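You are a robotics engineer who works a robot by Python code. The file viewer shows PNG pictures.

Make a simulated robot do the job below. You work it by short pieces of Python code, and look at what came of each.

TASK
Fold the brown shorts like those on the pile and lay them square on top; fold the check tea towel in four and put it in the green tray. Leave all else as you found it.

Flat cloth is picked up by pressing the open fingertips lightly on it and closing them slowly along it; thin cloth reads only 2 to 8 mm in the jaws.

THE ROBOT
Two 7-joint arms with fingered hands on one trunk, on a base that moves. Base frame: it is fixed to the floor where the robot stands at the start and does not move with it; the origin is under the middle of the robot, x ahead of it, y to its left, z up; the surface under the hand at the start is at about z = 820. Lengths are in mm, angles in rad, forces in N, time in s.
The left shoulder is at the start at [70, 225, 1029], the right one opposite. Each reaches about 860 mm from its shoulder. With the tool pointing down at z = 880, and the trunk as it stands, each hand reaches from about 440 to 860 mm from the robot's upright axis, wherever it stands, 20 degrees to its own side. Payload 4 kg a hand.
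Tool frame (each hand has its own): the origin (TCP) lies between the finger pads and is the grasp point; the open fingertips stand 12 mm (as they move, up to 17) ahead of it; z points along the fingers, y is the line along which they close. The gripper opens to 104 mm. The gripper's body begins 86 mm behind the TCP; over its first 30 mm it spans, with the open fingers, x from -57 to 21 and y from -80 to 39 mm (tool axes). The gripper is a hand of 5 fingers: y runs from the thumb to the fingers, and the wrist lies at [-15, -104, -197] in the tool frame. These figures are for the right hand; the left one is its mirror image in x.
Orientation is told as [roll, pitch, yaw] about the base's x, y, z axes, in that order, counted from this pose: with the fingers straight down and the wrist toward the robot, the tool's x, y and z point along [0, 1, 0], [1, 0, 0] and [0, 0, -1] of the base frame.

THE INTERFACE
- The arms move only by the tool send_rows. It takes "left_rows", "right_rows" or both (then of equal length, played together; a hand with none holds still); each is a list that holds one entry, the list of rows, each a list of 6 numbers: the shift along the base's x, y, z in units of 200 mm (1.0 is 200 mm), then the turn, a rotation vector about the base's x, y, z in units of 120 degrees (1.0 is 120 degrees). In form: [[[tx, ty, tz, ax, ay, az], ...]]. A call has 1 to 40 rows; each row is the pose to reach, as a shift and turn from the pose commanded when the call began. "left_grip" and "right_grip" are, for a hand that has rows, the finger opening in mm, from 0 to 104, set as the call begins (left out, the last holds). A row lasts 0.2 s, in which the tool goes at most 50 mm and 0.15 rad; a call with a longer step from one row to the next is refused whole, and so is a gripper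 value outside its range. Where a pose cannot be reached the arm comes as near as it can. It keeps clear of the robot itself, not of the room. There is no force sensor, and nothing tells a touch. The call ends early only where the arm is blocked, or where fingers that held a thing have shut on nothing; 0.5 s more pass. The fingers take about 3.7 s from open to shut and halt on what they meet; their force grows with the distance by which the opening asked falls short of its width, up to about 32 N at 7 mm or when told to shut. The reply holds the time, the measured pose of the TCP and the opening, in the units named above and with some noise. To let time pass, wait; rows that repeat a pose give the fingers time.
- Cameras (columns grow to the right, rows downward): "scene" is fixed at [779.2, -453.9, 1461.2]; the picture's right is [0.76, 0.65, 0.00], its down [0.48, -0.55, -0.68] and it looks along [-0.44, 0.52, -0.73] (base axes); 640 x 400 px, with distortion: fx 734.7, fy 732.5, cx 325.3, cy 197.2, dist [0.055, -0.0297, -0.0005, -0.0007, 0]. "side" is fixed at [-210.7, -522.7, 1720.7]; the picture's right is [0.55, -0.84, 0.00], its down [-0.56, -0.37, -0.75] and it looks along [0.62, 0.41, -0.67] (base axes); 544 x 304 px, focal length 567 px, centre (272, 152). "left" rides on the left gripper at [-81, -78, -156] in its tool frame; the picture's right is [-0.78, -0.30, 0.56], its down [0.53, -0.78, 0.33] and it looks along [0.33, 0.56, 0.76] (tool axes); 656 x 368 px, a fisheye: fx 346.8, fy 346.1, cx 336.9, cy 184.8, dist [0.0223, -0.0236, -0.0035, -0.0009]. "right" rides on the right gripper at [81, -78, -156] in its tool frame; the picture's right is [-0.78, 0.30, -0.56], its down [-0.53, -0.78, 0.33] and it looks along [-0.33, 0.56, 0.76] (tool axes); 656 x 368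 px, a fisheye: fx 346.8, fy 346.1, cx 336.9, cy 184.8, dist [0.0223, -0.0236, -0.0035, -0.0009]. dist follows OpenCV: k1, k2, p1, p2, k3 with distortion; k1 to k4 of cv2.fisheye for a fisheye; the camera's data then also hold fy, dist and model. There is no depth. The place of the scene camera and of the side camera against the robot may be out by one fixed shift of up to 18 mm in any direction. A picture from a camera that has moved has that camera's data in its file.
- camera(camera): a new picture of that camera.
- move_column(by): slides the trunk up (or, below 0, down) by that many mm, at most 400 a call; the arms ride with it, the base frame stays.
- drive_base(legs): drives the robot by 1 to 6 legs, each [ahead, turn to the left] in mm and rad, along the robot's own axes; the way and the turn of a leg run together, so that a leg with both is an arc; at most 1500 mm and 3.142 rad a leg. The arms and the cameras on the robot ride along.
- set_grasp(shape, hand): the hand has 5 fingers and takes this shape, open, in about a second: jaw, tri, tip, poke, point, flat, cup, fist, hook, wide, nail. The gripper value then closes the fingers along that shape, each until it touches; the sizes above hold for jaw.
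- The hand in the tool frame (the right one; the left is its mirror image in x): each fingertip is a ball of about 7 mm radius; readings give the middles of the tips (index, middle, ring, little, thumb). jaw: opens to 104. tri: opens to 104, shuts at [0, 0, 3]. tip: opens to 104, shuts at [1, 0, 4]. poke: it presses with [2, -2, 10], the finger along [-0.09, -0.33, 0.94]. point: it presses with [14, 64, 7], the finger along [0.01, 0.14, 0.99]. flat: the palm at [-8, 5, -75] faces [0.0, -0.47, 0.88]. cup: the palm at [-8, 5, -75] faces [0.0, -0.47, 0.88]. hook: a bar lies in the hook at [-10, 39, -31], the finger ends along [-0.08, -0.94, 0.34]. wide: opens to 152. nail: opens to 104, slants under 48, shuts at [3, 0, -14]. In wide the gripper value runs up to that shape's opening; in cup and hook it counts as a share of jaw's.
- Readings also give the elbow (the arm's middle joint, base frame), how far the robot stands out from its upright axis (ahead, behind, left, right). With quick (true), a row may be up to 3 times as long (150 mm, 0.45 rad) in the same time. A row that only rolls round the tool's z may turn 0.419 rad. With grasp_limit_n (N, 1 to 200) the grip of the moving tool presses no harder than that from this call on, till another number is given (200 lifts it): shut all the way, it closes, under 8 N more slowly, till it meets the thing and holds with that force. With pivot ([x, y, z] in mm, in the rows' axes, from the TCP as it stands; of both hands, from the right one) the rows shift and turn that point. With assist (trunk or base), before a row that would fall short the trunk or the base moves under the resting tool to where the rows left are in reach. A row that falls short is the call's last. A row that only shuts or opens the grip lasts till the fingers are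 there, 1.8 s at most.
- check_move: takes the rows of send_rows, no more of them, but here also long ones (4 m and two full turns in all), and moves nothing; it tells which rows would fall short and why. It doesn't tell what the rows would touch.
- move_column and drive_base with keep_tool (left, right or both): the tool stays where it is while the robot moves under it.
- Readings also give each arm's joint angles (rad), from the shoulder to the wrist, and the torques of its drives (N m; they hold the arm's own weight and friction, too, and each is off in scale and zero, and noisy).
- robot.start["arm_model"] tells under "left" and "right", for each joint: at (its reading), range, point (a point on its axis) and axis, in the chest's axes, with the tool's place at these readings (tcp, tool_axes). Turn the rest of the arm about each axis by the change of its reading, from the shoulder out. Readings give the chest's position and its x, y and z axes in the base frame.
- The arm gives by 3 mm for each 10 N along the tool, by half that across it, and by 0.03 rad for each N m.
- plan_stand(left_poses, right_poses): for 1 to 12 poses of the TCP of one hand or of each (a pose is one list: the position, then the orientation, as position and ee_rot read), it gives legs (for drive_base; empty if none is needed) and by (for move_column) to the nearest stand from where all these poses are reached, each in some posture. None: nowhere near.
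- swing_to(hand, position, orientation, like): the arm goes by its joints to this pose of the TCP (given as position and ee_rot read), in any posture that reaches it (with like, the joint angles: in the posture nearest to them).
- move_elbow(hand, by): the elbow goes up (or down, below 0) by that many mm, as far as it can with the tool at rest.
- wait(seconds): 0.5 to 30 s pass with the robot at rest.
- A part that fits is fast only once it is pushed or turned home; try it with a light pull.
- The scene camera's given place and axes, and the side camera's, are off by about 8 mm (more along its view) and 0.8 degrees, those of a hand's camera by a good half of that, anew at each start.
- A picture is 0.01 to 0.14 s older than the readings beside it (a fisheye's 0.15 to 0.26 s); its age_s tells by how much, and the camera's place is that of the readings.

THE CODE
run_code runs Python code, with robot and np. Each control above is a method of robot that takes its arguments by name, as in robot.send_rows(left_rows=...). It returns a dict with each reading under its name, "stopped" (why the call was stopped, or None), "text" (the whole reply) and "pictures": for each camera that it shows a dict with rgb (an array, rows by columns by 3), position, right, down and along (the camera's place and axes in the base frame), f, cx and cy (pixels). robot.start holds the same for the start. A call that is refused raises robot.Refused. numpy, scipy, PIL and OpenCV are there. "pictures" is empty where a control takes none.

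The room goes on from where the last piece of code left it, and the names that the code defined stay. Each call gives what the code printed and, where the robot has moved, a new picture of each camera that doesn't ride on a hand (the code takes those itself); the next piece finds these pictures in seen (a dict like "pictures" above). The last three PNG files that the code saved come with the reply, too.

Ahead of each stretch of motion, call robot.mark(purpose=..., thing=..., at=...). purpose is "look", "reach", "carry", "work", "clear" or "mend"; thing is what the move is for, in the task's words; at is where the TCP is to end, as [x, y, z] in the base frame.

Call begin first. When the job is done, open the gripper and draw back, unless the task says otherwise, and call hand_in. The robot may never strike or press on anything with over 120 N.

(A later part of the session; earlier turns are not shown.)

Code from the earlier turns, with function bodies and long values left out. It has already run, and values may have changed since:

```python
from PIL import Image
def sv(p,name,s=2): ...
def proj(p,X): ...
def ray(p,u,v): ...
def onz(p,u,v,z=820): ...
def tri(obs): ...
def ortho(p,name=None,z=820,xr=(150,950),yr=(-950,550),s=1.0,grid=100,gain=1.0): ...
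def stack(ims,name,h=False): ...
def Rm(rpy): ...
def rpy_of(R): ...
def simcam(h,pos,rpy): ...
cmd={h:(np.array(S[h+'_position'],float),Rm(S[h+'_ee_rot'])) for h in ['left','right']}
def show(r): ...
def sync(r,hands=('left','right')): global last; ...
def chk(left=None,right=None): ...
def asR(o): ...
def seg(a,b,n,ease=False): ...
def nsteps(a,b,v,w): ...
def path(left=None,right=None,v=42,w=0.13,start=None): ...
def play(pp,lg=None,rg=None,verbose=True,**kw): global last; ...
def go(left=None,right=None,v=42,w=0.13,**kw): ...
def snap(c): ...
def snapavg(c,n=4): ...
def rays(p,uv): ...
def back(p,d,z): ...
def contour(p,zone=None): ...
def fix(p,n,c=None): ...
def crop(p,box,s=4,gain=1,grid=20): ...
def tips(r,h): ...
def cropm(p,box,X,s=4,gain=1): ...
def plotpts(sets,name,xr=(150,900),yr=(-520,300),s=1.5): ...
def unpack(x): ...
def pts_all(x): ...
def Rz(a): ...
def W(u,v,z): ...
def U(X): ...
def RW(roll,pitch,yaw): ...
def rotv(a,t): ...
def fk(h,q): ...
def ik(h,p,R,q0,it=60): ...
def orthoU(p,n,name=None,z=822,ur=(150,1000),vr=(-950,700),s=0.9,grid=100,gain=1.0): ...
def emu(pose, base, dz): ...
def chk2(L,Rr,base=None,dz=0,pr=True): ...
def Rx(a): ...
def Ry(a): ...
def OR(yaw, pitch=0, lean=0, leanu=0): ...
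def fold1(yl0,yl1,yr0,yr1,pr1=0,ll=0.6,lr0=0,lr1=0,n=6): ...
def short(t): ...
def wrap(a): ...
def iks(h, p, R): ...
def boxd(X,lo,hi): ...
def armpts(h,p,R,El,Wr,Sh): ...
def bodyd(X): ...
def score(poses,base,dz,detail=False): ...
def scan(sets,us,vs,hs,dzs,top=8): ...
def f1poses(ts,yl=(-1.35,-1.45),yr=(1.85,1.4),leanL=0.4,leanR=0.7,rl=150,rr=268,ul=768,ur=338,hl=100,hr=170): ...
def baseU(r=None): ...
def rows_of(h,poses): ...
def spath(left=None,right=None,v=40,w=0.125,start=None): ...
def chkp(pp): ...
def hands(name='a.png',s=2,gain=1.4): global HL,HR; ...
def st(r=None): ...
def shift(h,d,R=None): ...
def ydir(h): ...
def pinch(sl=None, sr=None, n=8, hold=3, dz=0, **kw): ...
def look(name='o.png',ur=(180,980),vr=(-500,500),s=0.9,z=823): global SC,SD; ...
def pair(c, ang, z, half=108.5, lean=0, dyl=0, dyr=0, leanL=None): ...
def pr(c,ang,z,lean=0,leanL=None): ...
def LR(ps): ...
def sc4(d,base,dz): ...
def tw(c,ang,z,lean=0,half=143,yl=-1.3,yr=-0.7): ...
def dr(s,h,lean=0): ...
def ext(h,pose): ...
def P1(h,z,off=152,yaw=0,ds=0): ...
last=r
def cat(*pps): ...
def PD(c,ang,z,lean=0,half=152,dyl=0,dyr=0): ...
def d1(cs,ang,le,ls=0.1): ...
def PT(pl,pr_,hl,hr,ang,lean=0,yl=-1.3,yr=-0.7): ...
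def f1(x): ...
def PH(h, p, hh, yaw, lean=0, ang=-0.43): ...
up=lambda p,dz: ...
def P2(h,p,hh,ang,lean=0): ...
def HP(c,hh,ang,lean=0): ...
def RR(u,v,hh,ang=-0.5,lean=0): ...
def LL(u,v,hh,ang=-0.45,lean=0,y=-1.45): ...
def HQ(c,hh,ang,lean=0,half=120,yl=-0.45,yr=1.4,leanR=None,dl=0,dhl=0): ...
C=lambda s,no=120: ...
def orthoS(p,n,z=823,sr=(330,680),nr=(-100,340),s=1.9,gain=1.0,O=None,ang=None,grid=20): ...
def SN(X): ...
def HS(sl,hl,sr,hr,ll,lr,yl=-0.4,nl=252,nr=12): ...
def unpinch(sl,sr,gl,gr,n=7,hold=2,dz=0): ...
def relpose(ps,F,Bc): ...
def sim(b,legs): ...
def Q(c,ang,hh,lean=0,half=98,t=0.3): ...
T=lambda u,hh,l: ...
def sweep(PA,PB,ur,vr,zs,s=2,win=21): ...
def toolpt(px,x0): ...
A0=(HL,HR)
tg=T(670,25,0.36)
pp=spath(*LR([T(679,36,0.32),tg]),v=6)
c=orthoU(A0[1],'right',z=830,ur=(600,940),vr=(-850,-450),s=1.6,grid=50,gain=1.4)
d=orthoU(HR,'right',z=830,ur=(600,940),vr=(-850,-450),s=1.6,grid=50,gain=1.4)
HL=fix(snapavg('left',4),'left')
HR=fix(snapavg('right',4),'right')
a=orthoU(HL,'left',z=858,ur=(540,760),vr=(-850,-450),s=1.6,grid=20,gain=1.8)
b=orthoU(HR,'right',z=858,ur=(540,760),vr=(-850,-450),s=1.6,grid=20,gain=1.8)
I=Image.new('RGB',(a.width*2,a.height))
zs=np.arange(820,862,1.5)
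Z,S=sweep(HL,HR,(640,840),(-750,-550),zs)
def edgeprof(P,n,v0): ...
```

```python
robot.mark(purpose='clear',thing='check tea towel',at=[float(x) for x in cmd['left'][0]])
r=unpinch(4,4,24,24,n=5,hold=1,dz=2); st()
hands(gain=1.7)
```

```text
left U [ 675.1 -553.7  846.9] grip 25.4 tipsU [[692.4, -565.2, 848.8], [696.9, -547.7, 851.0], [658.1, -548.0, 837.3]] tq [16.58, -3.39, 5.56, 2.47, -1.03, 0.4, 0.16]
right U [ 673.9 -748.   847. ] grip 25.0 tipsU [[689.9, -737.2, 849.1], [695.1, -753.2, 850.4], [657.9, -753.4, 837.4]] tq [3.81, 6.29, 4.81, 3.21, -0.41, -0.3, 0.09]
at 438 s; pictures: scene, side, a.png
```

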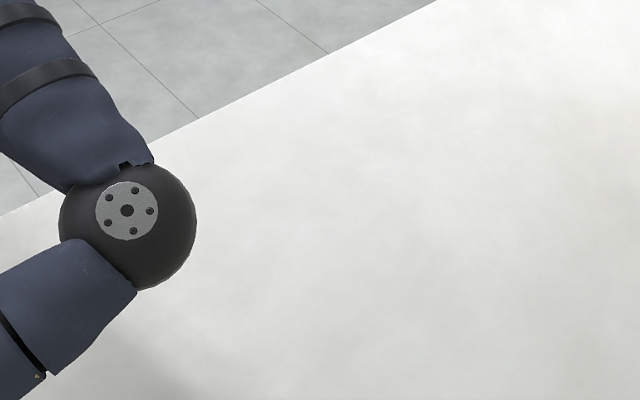

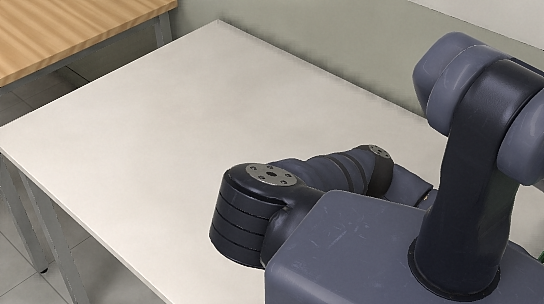

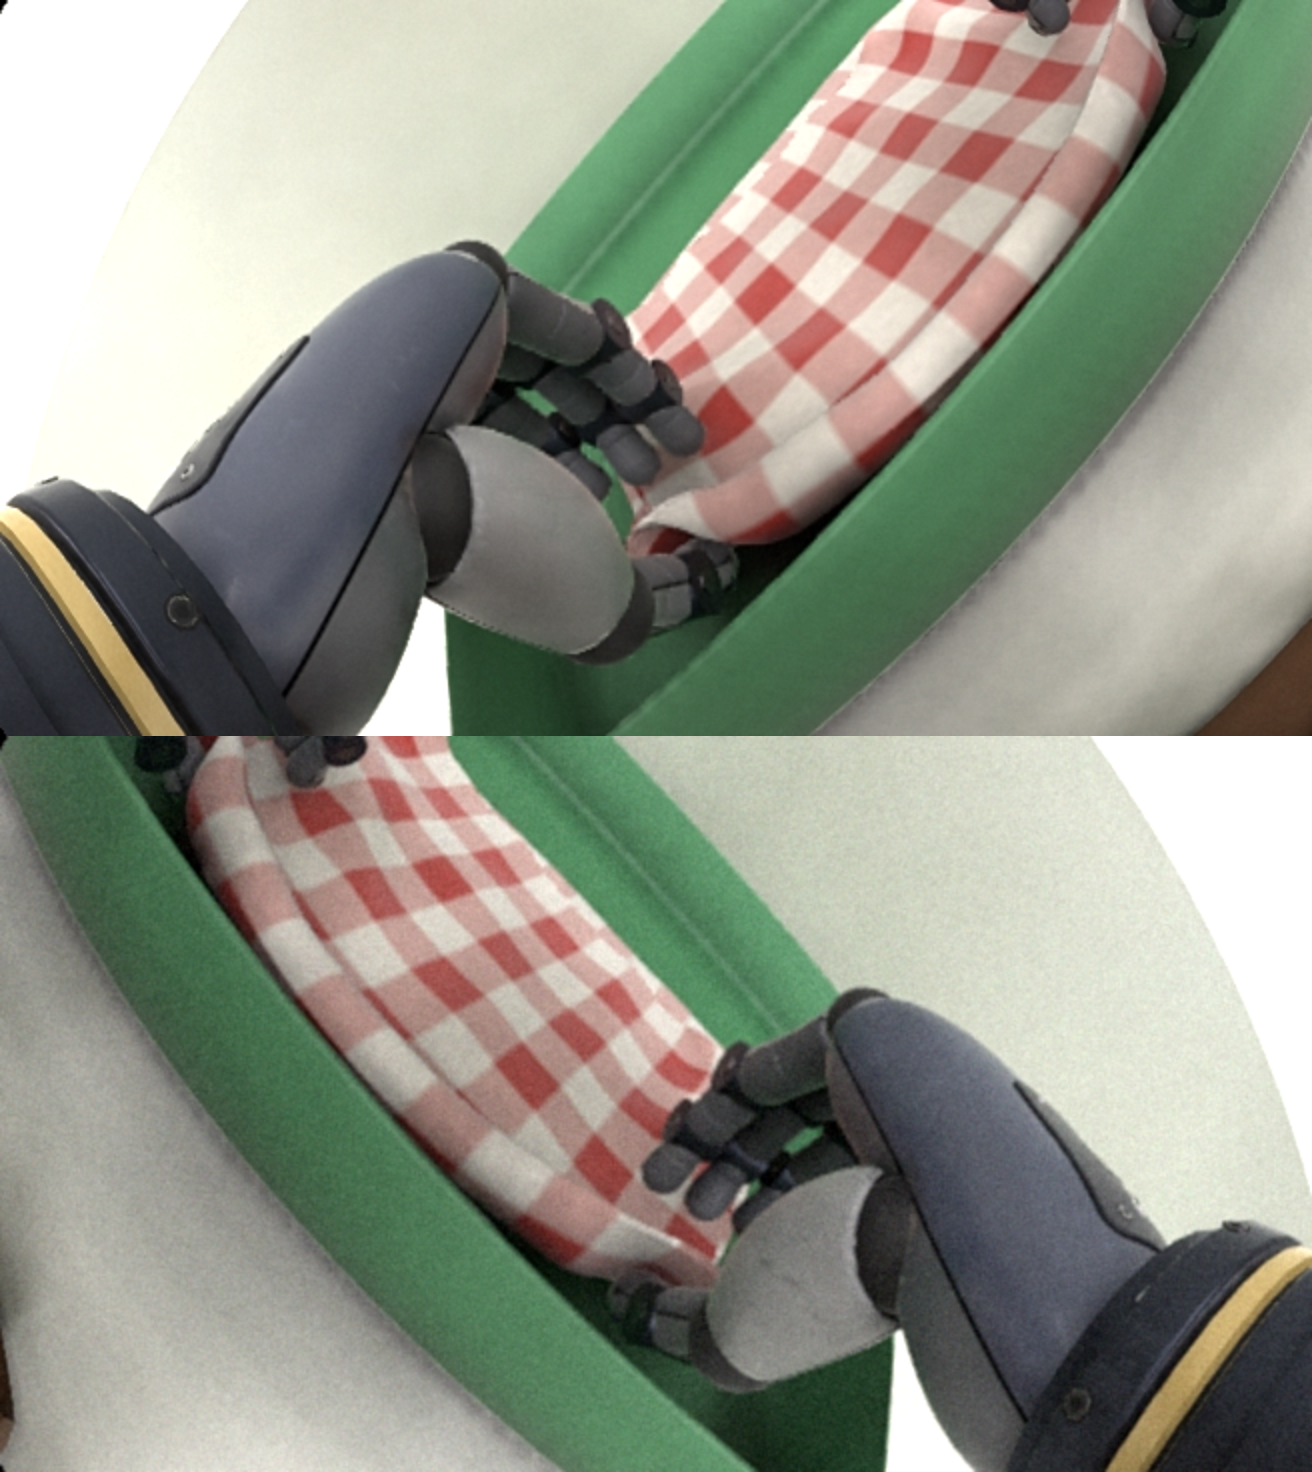

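```python
w1=Q((660,-650.5),0,52,0.36,half=104)
w2=Q((650,-650.5),0,85,0.33,half=112)
w3=Q((660,-650.5),0,150,0.2,half=135)
robot.mark(purpose='clear',thing='check tea towel',at=[float(x) for x in w3['left'][0]])
p1=spath(*LR([w1]),v=7)
p2=spath(*LR([w2,w3]),v=16,start=w1)
pp=cat(p1,p2); print(chkp(pp),len(pp['left']))
play(pp,verbose=False); st()
robot.wait(seconds=0.5)
hands(gain=1.4)
def both(z=830,ur=(580,940),vr=(-860,-440),s=1.5,gain=1.4,grid=50):
    a=orthoU(HL,'left',z=z,ur=ur,vr=vr,s=s,grid=grid,gain=gain); b=orthoU(HR,'right',z=z,ur=ur,vr=vr,s=s,grid=grid,gain=gain)
    I=Image.new('RGB',(a.width*2,a.height)); I.paste(a,(0,0)); I.paste(b,(a.width,0)); I.save('o3.png')
both()
```

```text
every row is in reach 12
left U [ 660.8 -515.2  970.1] grip 25.4 tipsU [[678.2, -526.7, 969.1], [683.0, -509.2, 970.7], [642.5, -509.5, 963.4]] tq [17.35, -1.49, 6.27, 1.22, -1.04, 0.48, 0.17]
right U [ 660.3 -784.8  970.8] grip 25.0 tipsU [[676.4, -773.9, 970.2], [681.8, -789.8, 970.7], [643.0, -790.1, 964.0]] tq [1.82, 6.59, 4.83, 0.37, -0.33, 0.33, 0.03]
at 441 s; pictures: scene, side, a.png, o3.png
```

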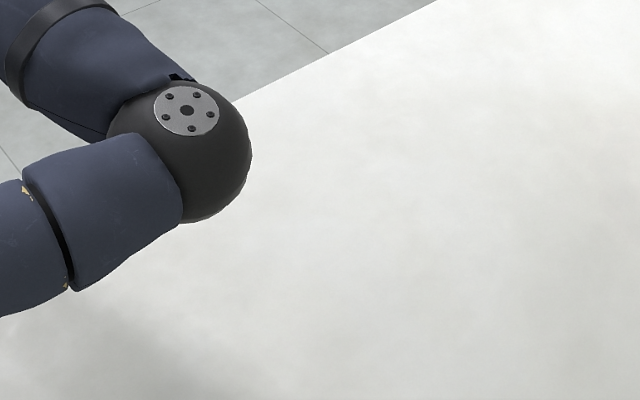

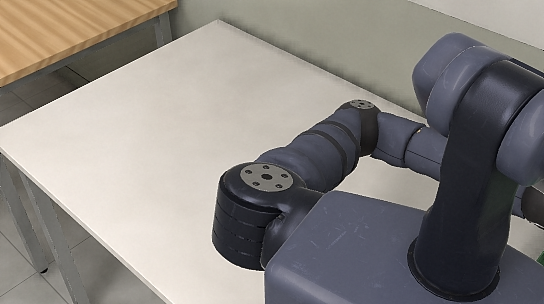

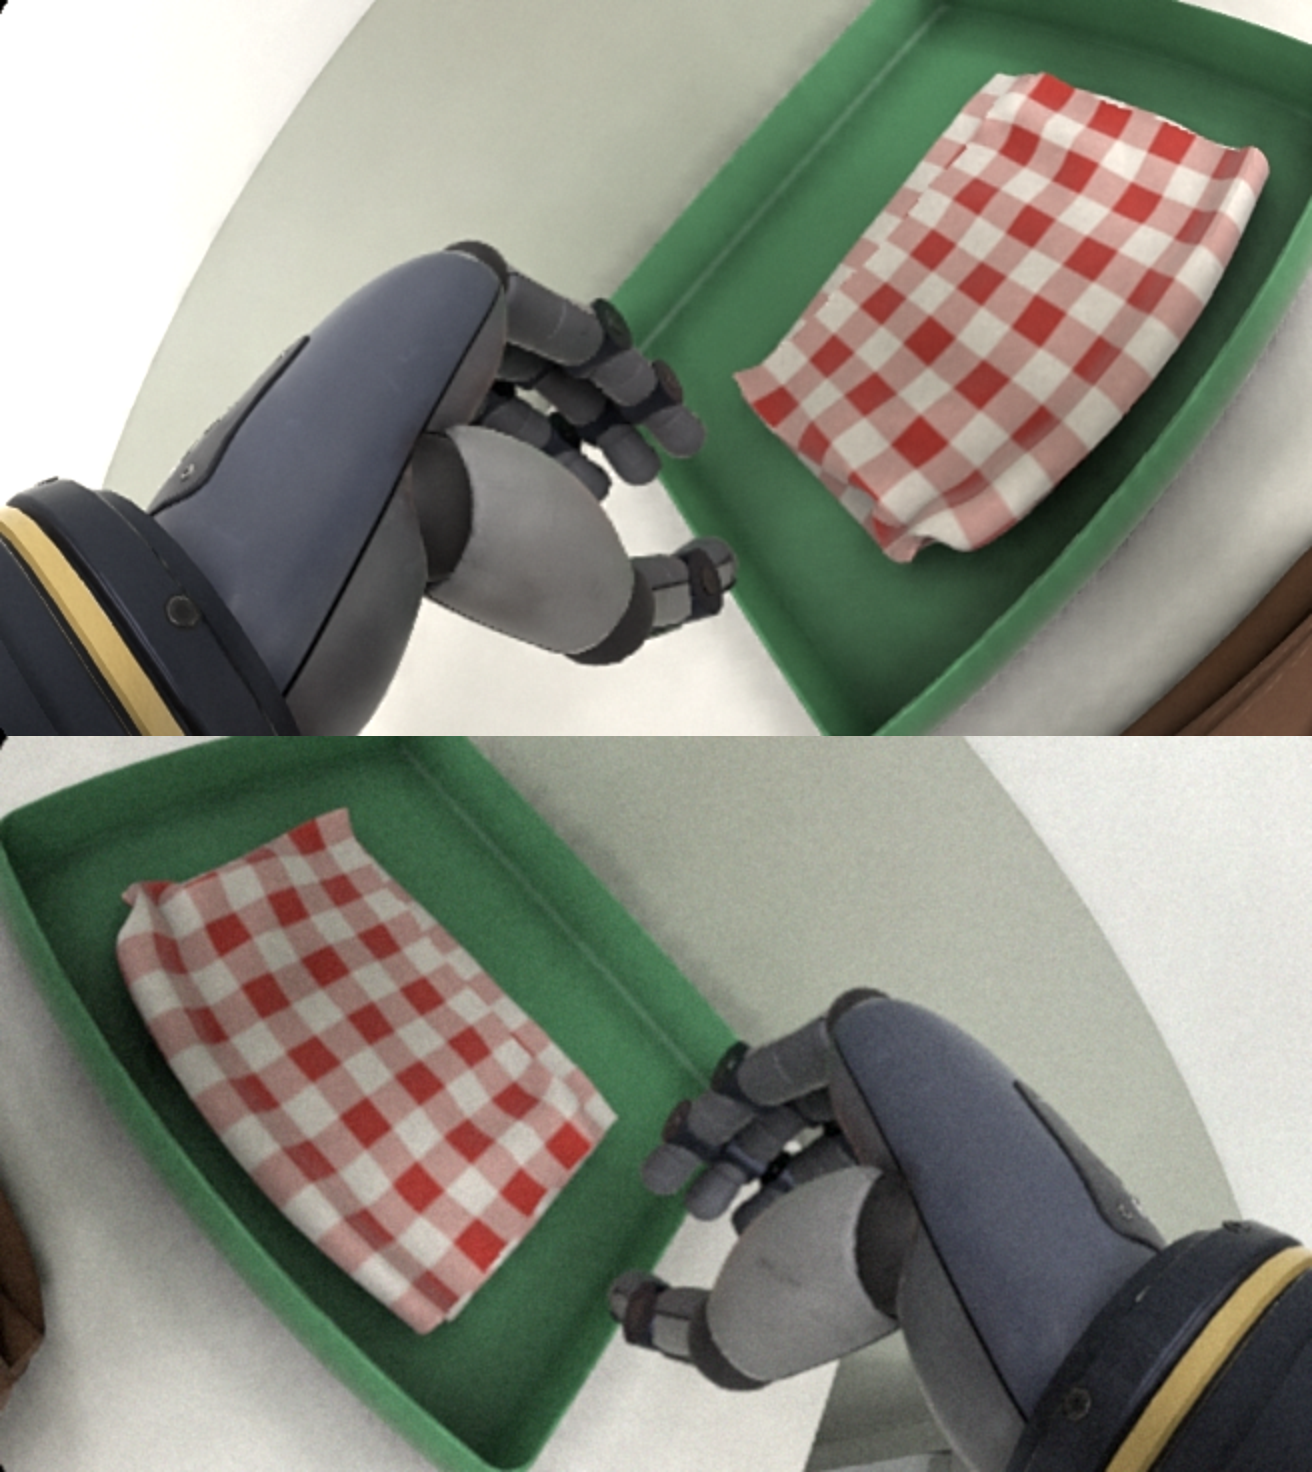

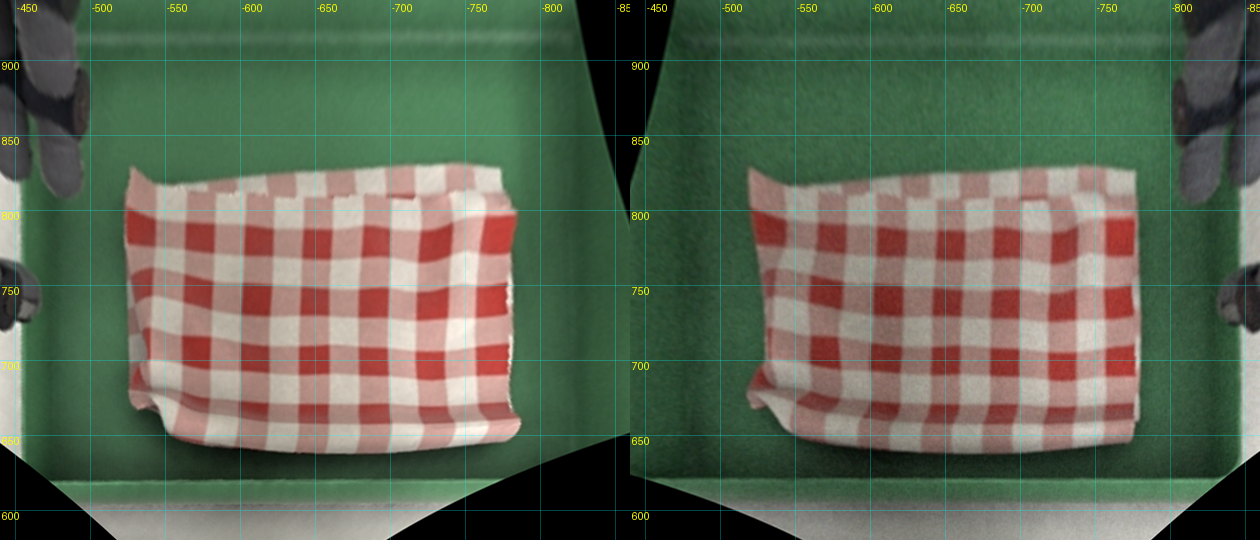

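```python
HL=fix(snapavg('left',6),'left'); HR=fix(snapavg('right',6),'right')
stack([crop(HL,(350,20,650,295),4,1.5,0)],'a.png'); stack([crop(HR,(40,20,330,310),4,1.8,0)],'b.png')
zs=np.arange(818,858,1.0)
Z,S=sweep(HL,HR,(630,840),(-790,-510),zs,win=25)
print('    ',[-510-j//2 for j in range(30,Z.shape[1]-10,40)])
for i in range(10,Z.shape[0],16): print(840-i/2, (Z[i,30:-10:40]-821).round(0).astype(int))
```

```text
[-525, -545, -565, -585, -605, -625, -645, -665, -685, -705, -725, -745, -765]
835.0 [20 -3 -3 -2 -1  2  2  1  1  4  3  7  5]
827.0 [17  3  1  4  5  6  7  7  6  7  8  9 16]
819.0 [22 18  7 11 14 15  5 19  6  6  6 21 24]
811.0 [22 11 16 18 22 22 27 26 28 28 30 28 11]
803.0 [15 11  8  7  8  6  6  5  7  6 36 34 14]
795.0 [14 10  7  7  7  5  4  5  7  9  4 19 14]
787.0 [12  8  6  7  7  6  5  6  8  7  8 19 19]
779.0 [10  9  7  7  6  6  5  5  7  7  7 15 18]
771.0 [ 8 11  8  7  6  6  5  5  7  7  6 14 16]
763.0 [ 7 14 11  8  7  7  4  4  5  8  7 12 13]
755.0 [ 8 15 13  9  8  8  6  5  5  8  3 13 13]
747.0 [ 8 14 14  9  8  7  7  5  6  7  7 12 13]
739.0 [ 2 13 14  9  7  6  6  6  6  7  7 11 13]
731.0 [ 3 12 14 10  6  6  6  7  6  7  6 11 12]
723.0 [ 3 13 13 12  7  5  6  7  6  7  7 10 10]
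715.0 [ 2 15 11 12  8  6  6  8  6  7  7  8  6]
707.0 [ 4 17 11 11  9  6  6  8  8  7  7  8 12]
699.0 [10 19 11  9  9  7  6  8  8  7  7  8 12]
691.0 [15 14 11  8  9  8  6  9  8  8  7  8 11]
683.0 [17 16 12  7  8  8  7  8  8  8  8  9 10]
675.0 [20 18 17 10  8  8  7  8  9  9  9 10 11]
667.0 [23 25 19 12 10  9  9 10 11 12 12 12 14]
659.0 [23 25 25 18 13 11 11 12 13 14 13 15 17]
651.0 [-3 24 26 21 18 16 15 16 17 18 19 21 23]
643.0 [-1 17 15 15 17 16 16 16 17 18  4  0  1]
635.0 [ 1 21 20 15 15  3 12 14 13 12 13 17 19]
at 441 s; pictures: a.png, b.png
```

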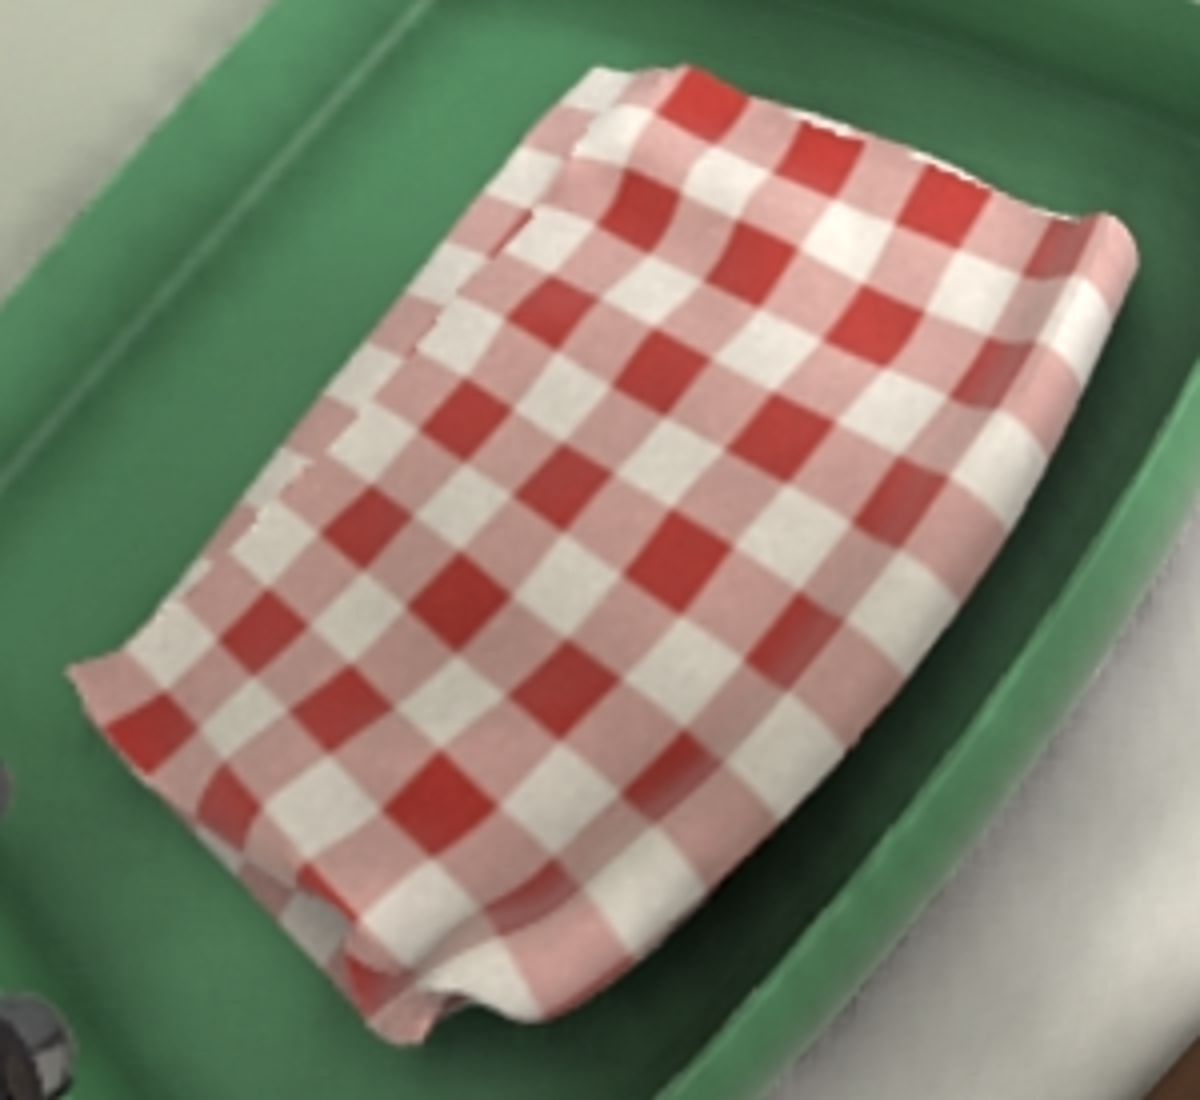

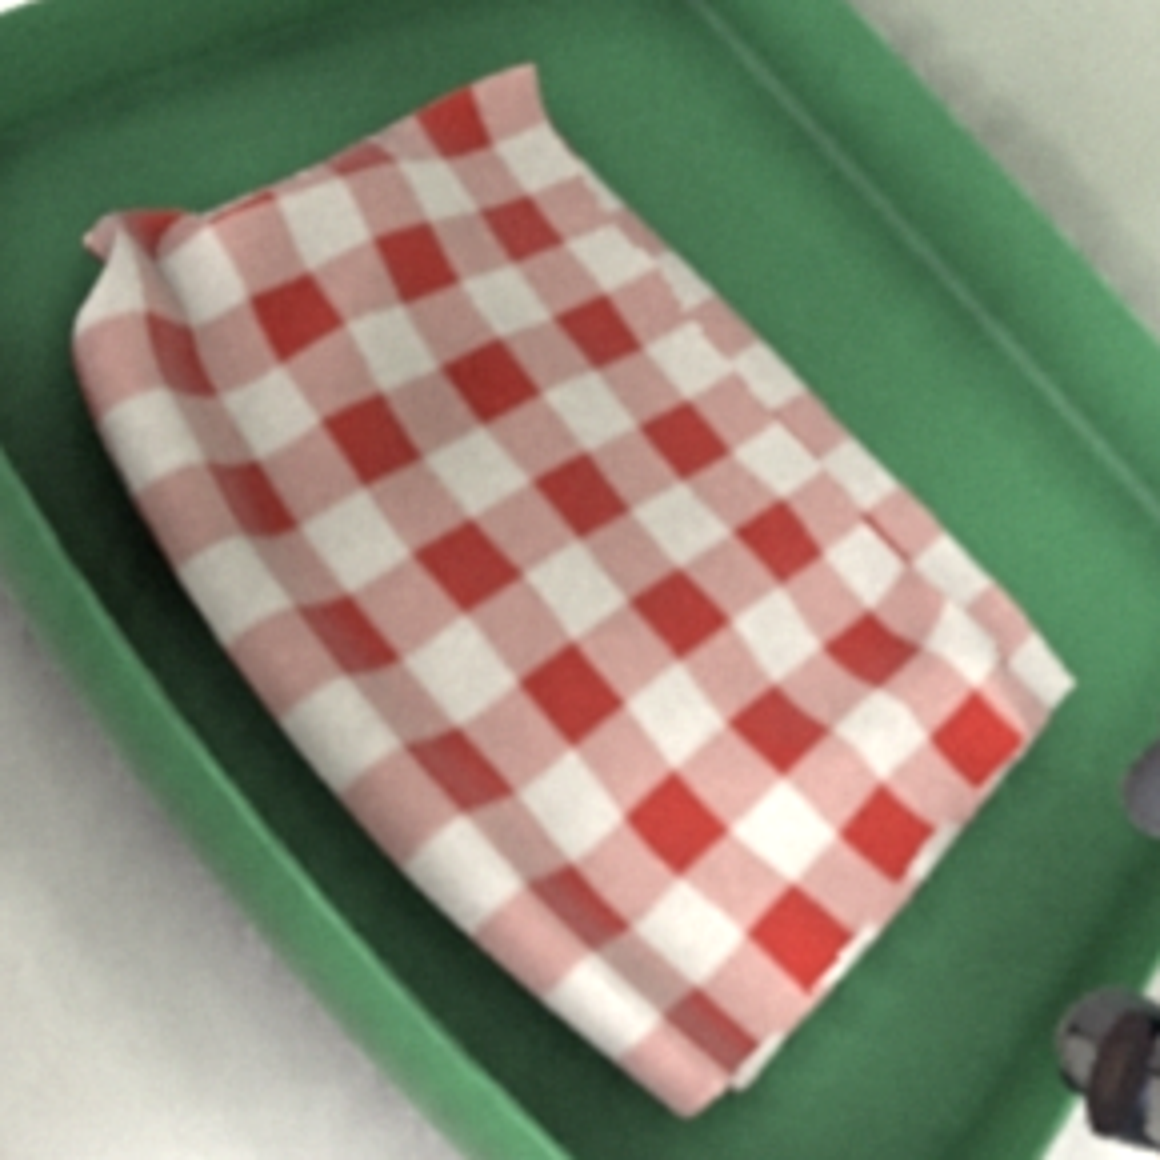

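```python
for c,hh,ln,half in [((560,-620),240,0.1,170),((540,-600),240,0.05,190),((520,-580),240,0.0,200),((580,-620),240,0.15,170)]:
    w=Q(c,0,hh,ln,half=half); pp=spath(*LR([w]),v=25); print(c,hh,ln,half,chkp(pp))
print(last['stands out'], last['robot x, y, heading'])
s0=robot.start['pictures']; print(s0.keys())
stack([crop(s0['scene'],(0,0,640,400),2,1,0),crop(s0['side'],(0,0,544,304),2,1,0)],'a.png')
```

```text
(560, -620) 240 0.1 170 right hand would fall short: row 6 (row 6: joint 4 at its end (1 is at the shoulder); short by 20.0 mm and 0.017 rad
(540, -600) 240 0.05 190 right hand would fall short: row 7, 8 (row 7: joint 4 at its end (1 is at the shoulder); short by 20.0 mm and 0.017 rad
(520, -580) 240 0.0 200 right hand would fall short: row 6, 7, 8, 9 (row 6: joint 4 at its end (1 is at the shoulder); short by 11.0 mm and 0.017 rad
(580, -620) 240 0.15 170 every row is in reach
[530.0, 270.0, 310.0, 620.0] [94.1, -489.3, -0.003]
dict_keys(['scene', 'right', 'left', 'side'])
at 441 s; pictures: scene, side, a.png
```

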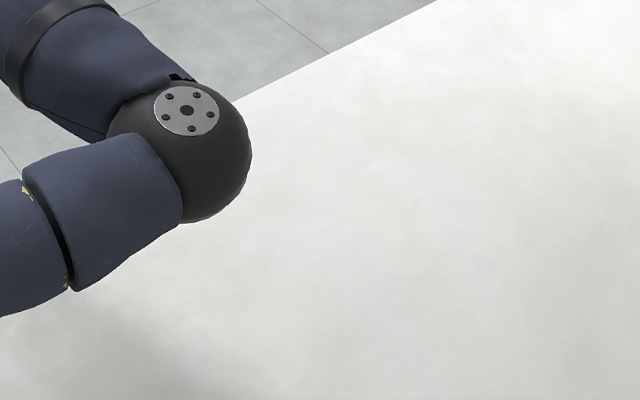

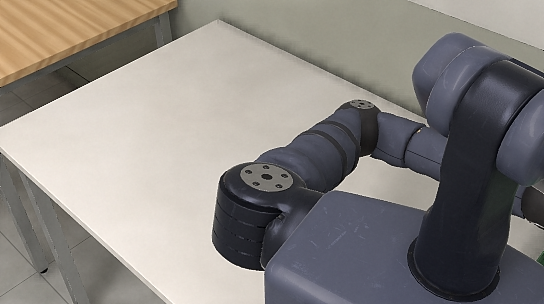

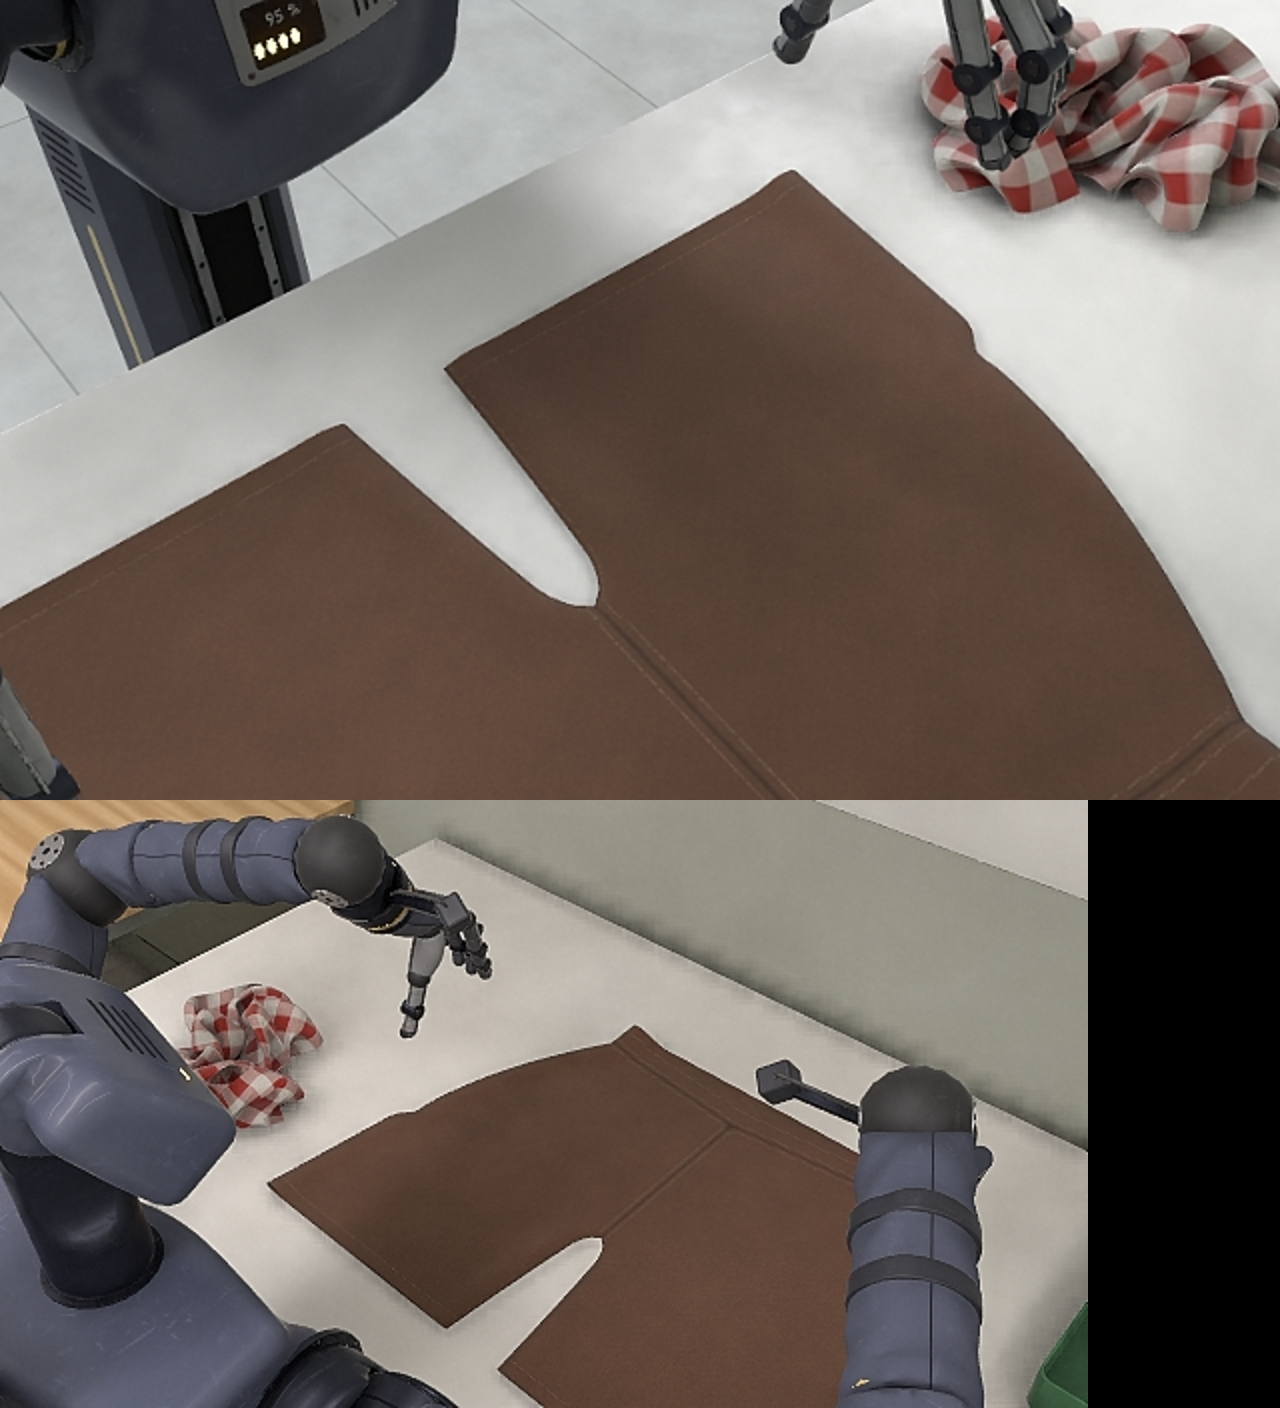

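```python
w=Q((580,-620),0,235,0.1,half=175)
pp=spath(*LR([w]),v=18); c=chkp(pp); print(c,len(pp['left']))
if 'every row' not in c:
    w=Q((580,-620),0,240,0.15,half=170); pp=spath(*LR([w]),v=18); print(chkp(pp))
robot.mark(purpose='clear',thing='check tea towel',at=[float(x) for x in w['left'][0]])
play(pp,lg=104,rg=104,verbose=False); st()
HL=fix(snapavg('left',4),'left'); HR=fix(snapavg('right',4),'right')
stack([crop(HL,(0,0,656,368),2,1.4,0),crop(HR,(0,0,656,368),2,1.4,0)],'a.png')
both(z=868,ur=(200,960),vr=(-900,-330),s=1.1,gain=1.6)
```

```text
every row is in reach 8
left U [ 581.7 -445.5 1054.7] grip 95.3 tipsU [[635.4, -468.4, 1057.3], [641.3, -452.1, 1056.7], [525.1, -428.5, 1048.3]] tq [15.74, -0.14, 5.1, -0.19, -0.86, 0.52, 0.09]
right U [ 580.7 -795.1 1054.8] grip 96.0 tipsU [[636.0, -771.3, 1057.1], [640.4, -788.1, 1057.1], [524.6, -812.6, 1048.4]] tq [-0.09, 5.78, 4.33, -2.15, 0.01, 0.62, -0.03]
at 445 s; pictures: scene, side, a.png, o3.png
```

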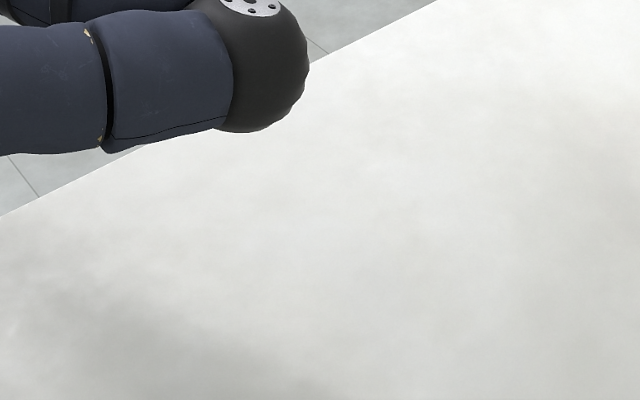

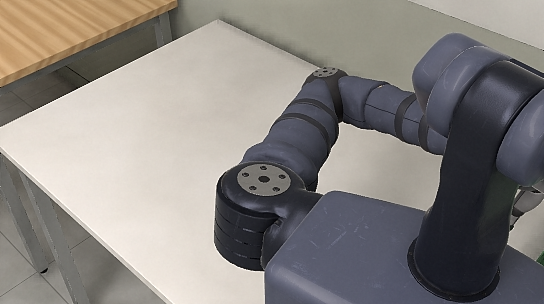

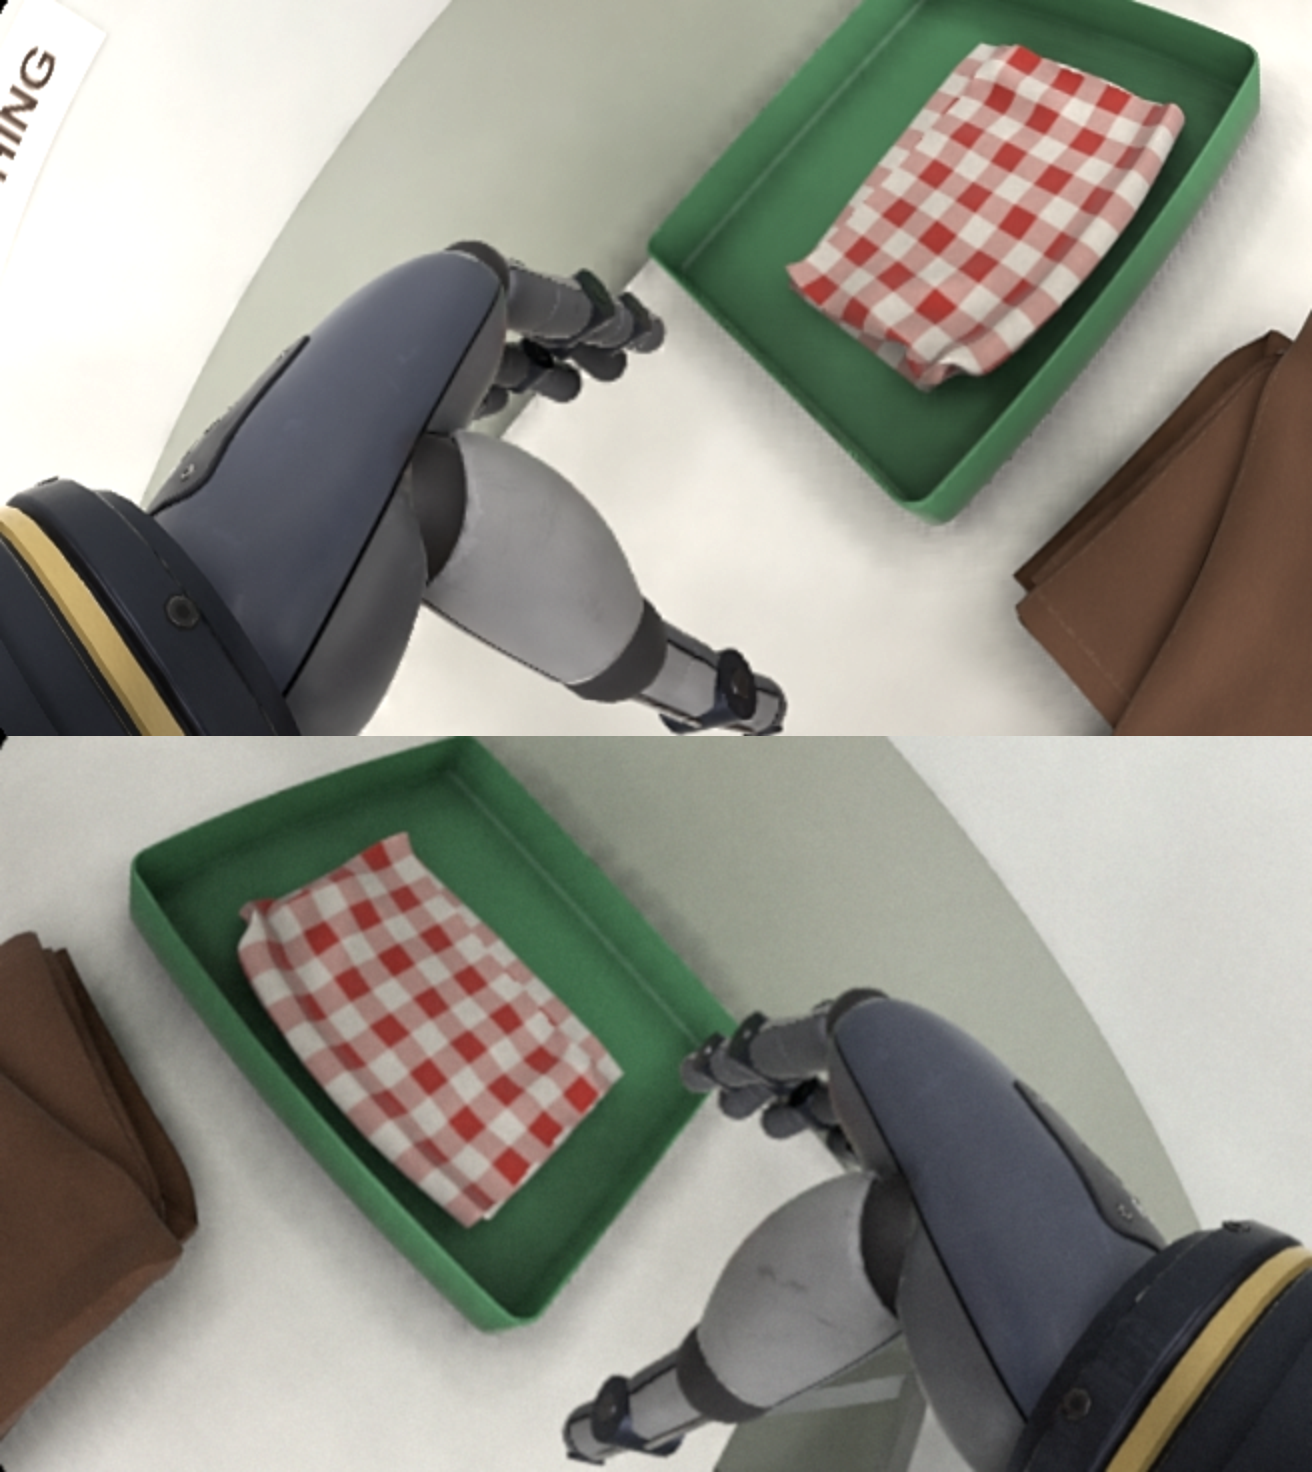

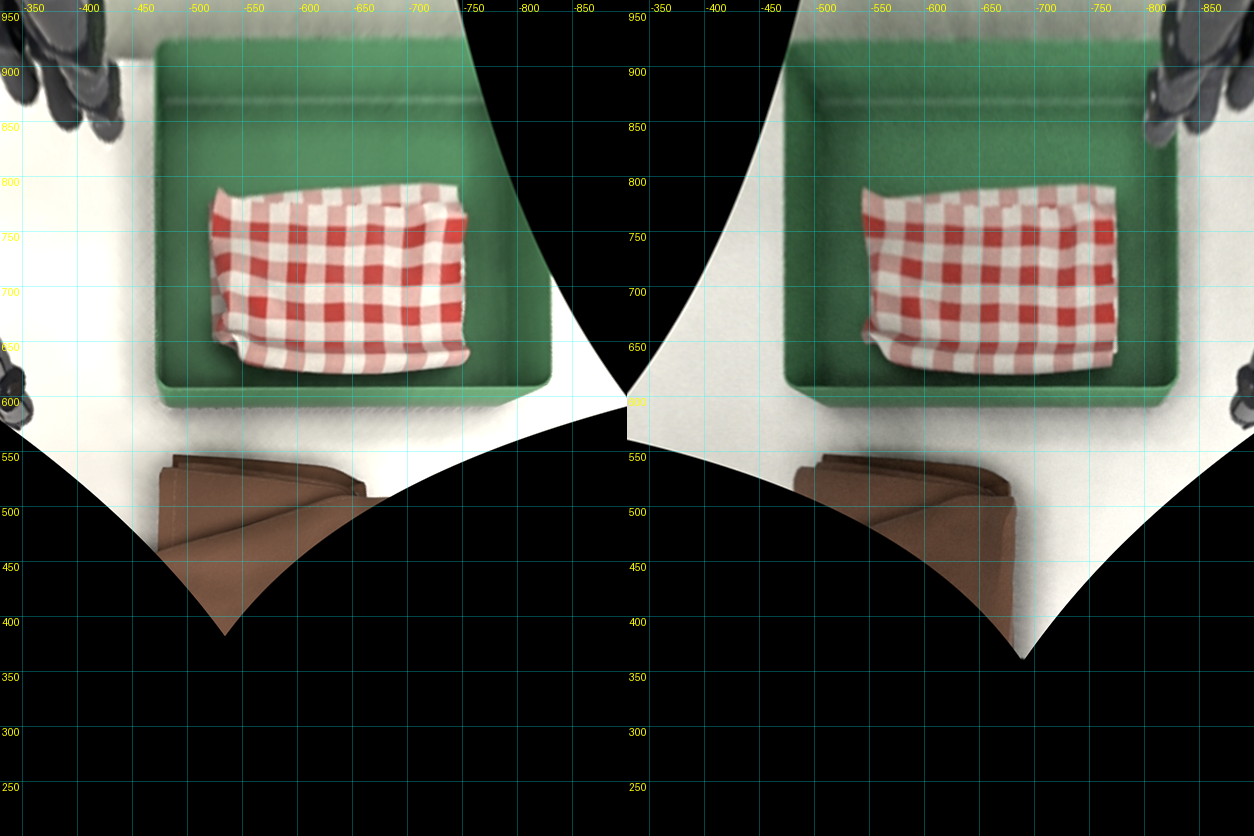

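```python
robot.mark(purpose='clear',thing='check tea towel',at=[float(x) for x in cmd['left'][0]+np.array([-250,0,0])])
r=robot.drive_base(legs=[[-250,0]]); print(r['stopped']); last=r; sync(r); print(baseU()); st()
HL=fix(snapavg('left',4),'left'); HR=fix(snapavg('right',4),'right')
stack([crop(HL,(0,0,656,368),2,1.4,0),crop(HR,(0,0,656,368),2,1.4,0)],'a.png')
both(z=868,ur=(170,900),vr=(-880,-320),s=1.15,gain=1.6)
```

```text
None
(np.float64(-68.6), np.float64(-508.5), np.float64(0.165))
left U [ 334.9 -487.2 1055.3] grip 95.3 tipsU [[388.6, -510.1, 1058.0], [394.5, -493.8, 1057.4], [278.3, -470.2, 1048.8]] tq [15.58, 0.15, 5.43, 0.01, -0.94, 0.47, 0.14]
right U [ 334.3 -836.5 1055.8] grip 96.0 tipsU [[389.6, -812.8, 1058.1], [393.9, -829.6, 1058.1], [278.2, -854.1, 1049.4]] tq [0.3, 6.55, 3.92, -1.95, -0.14, 0.8, 0.11]
at 449 s; pictures: scene, side, a.png, o3.png
```

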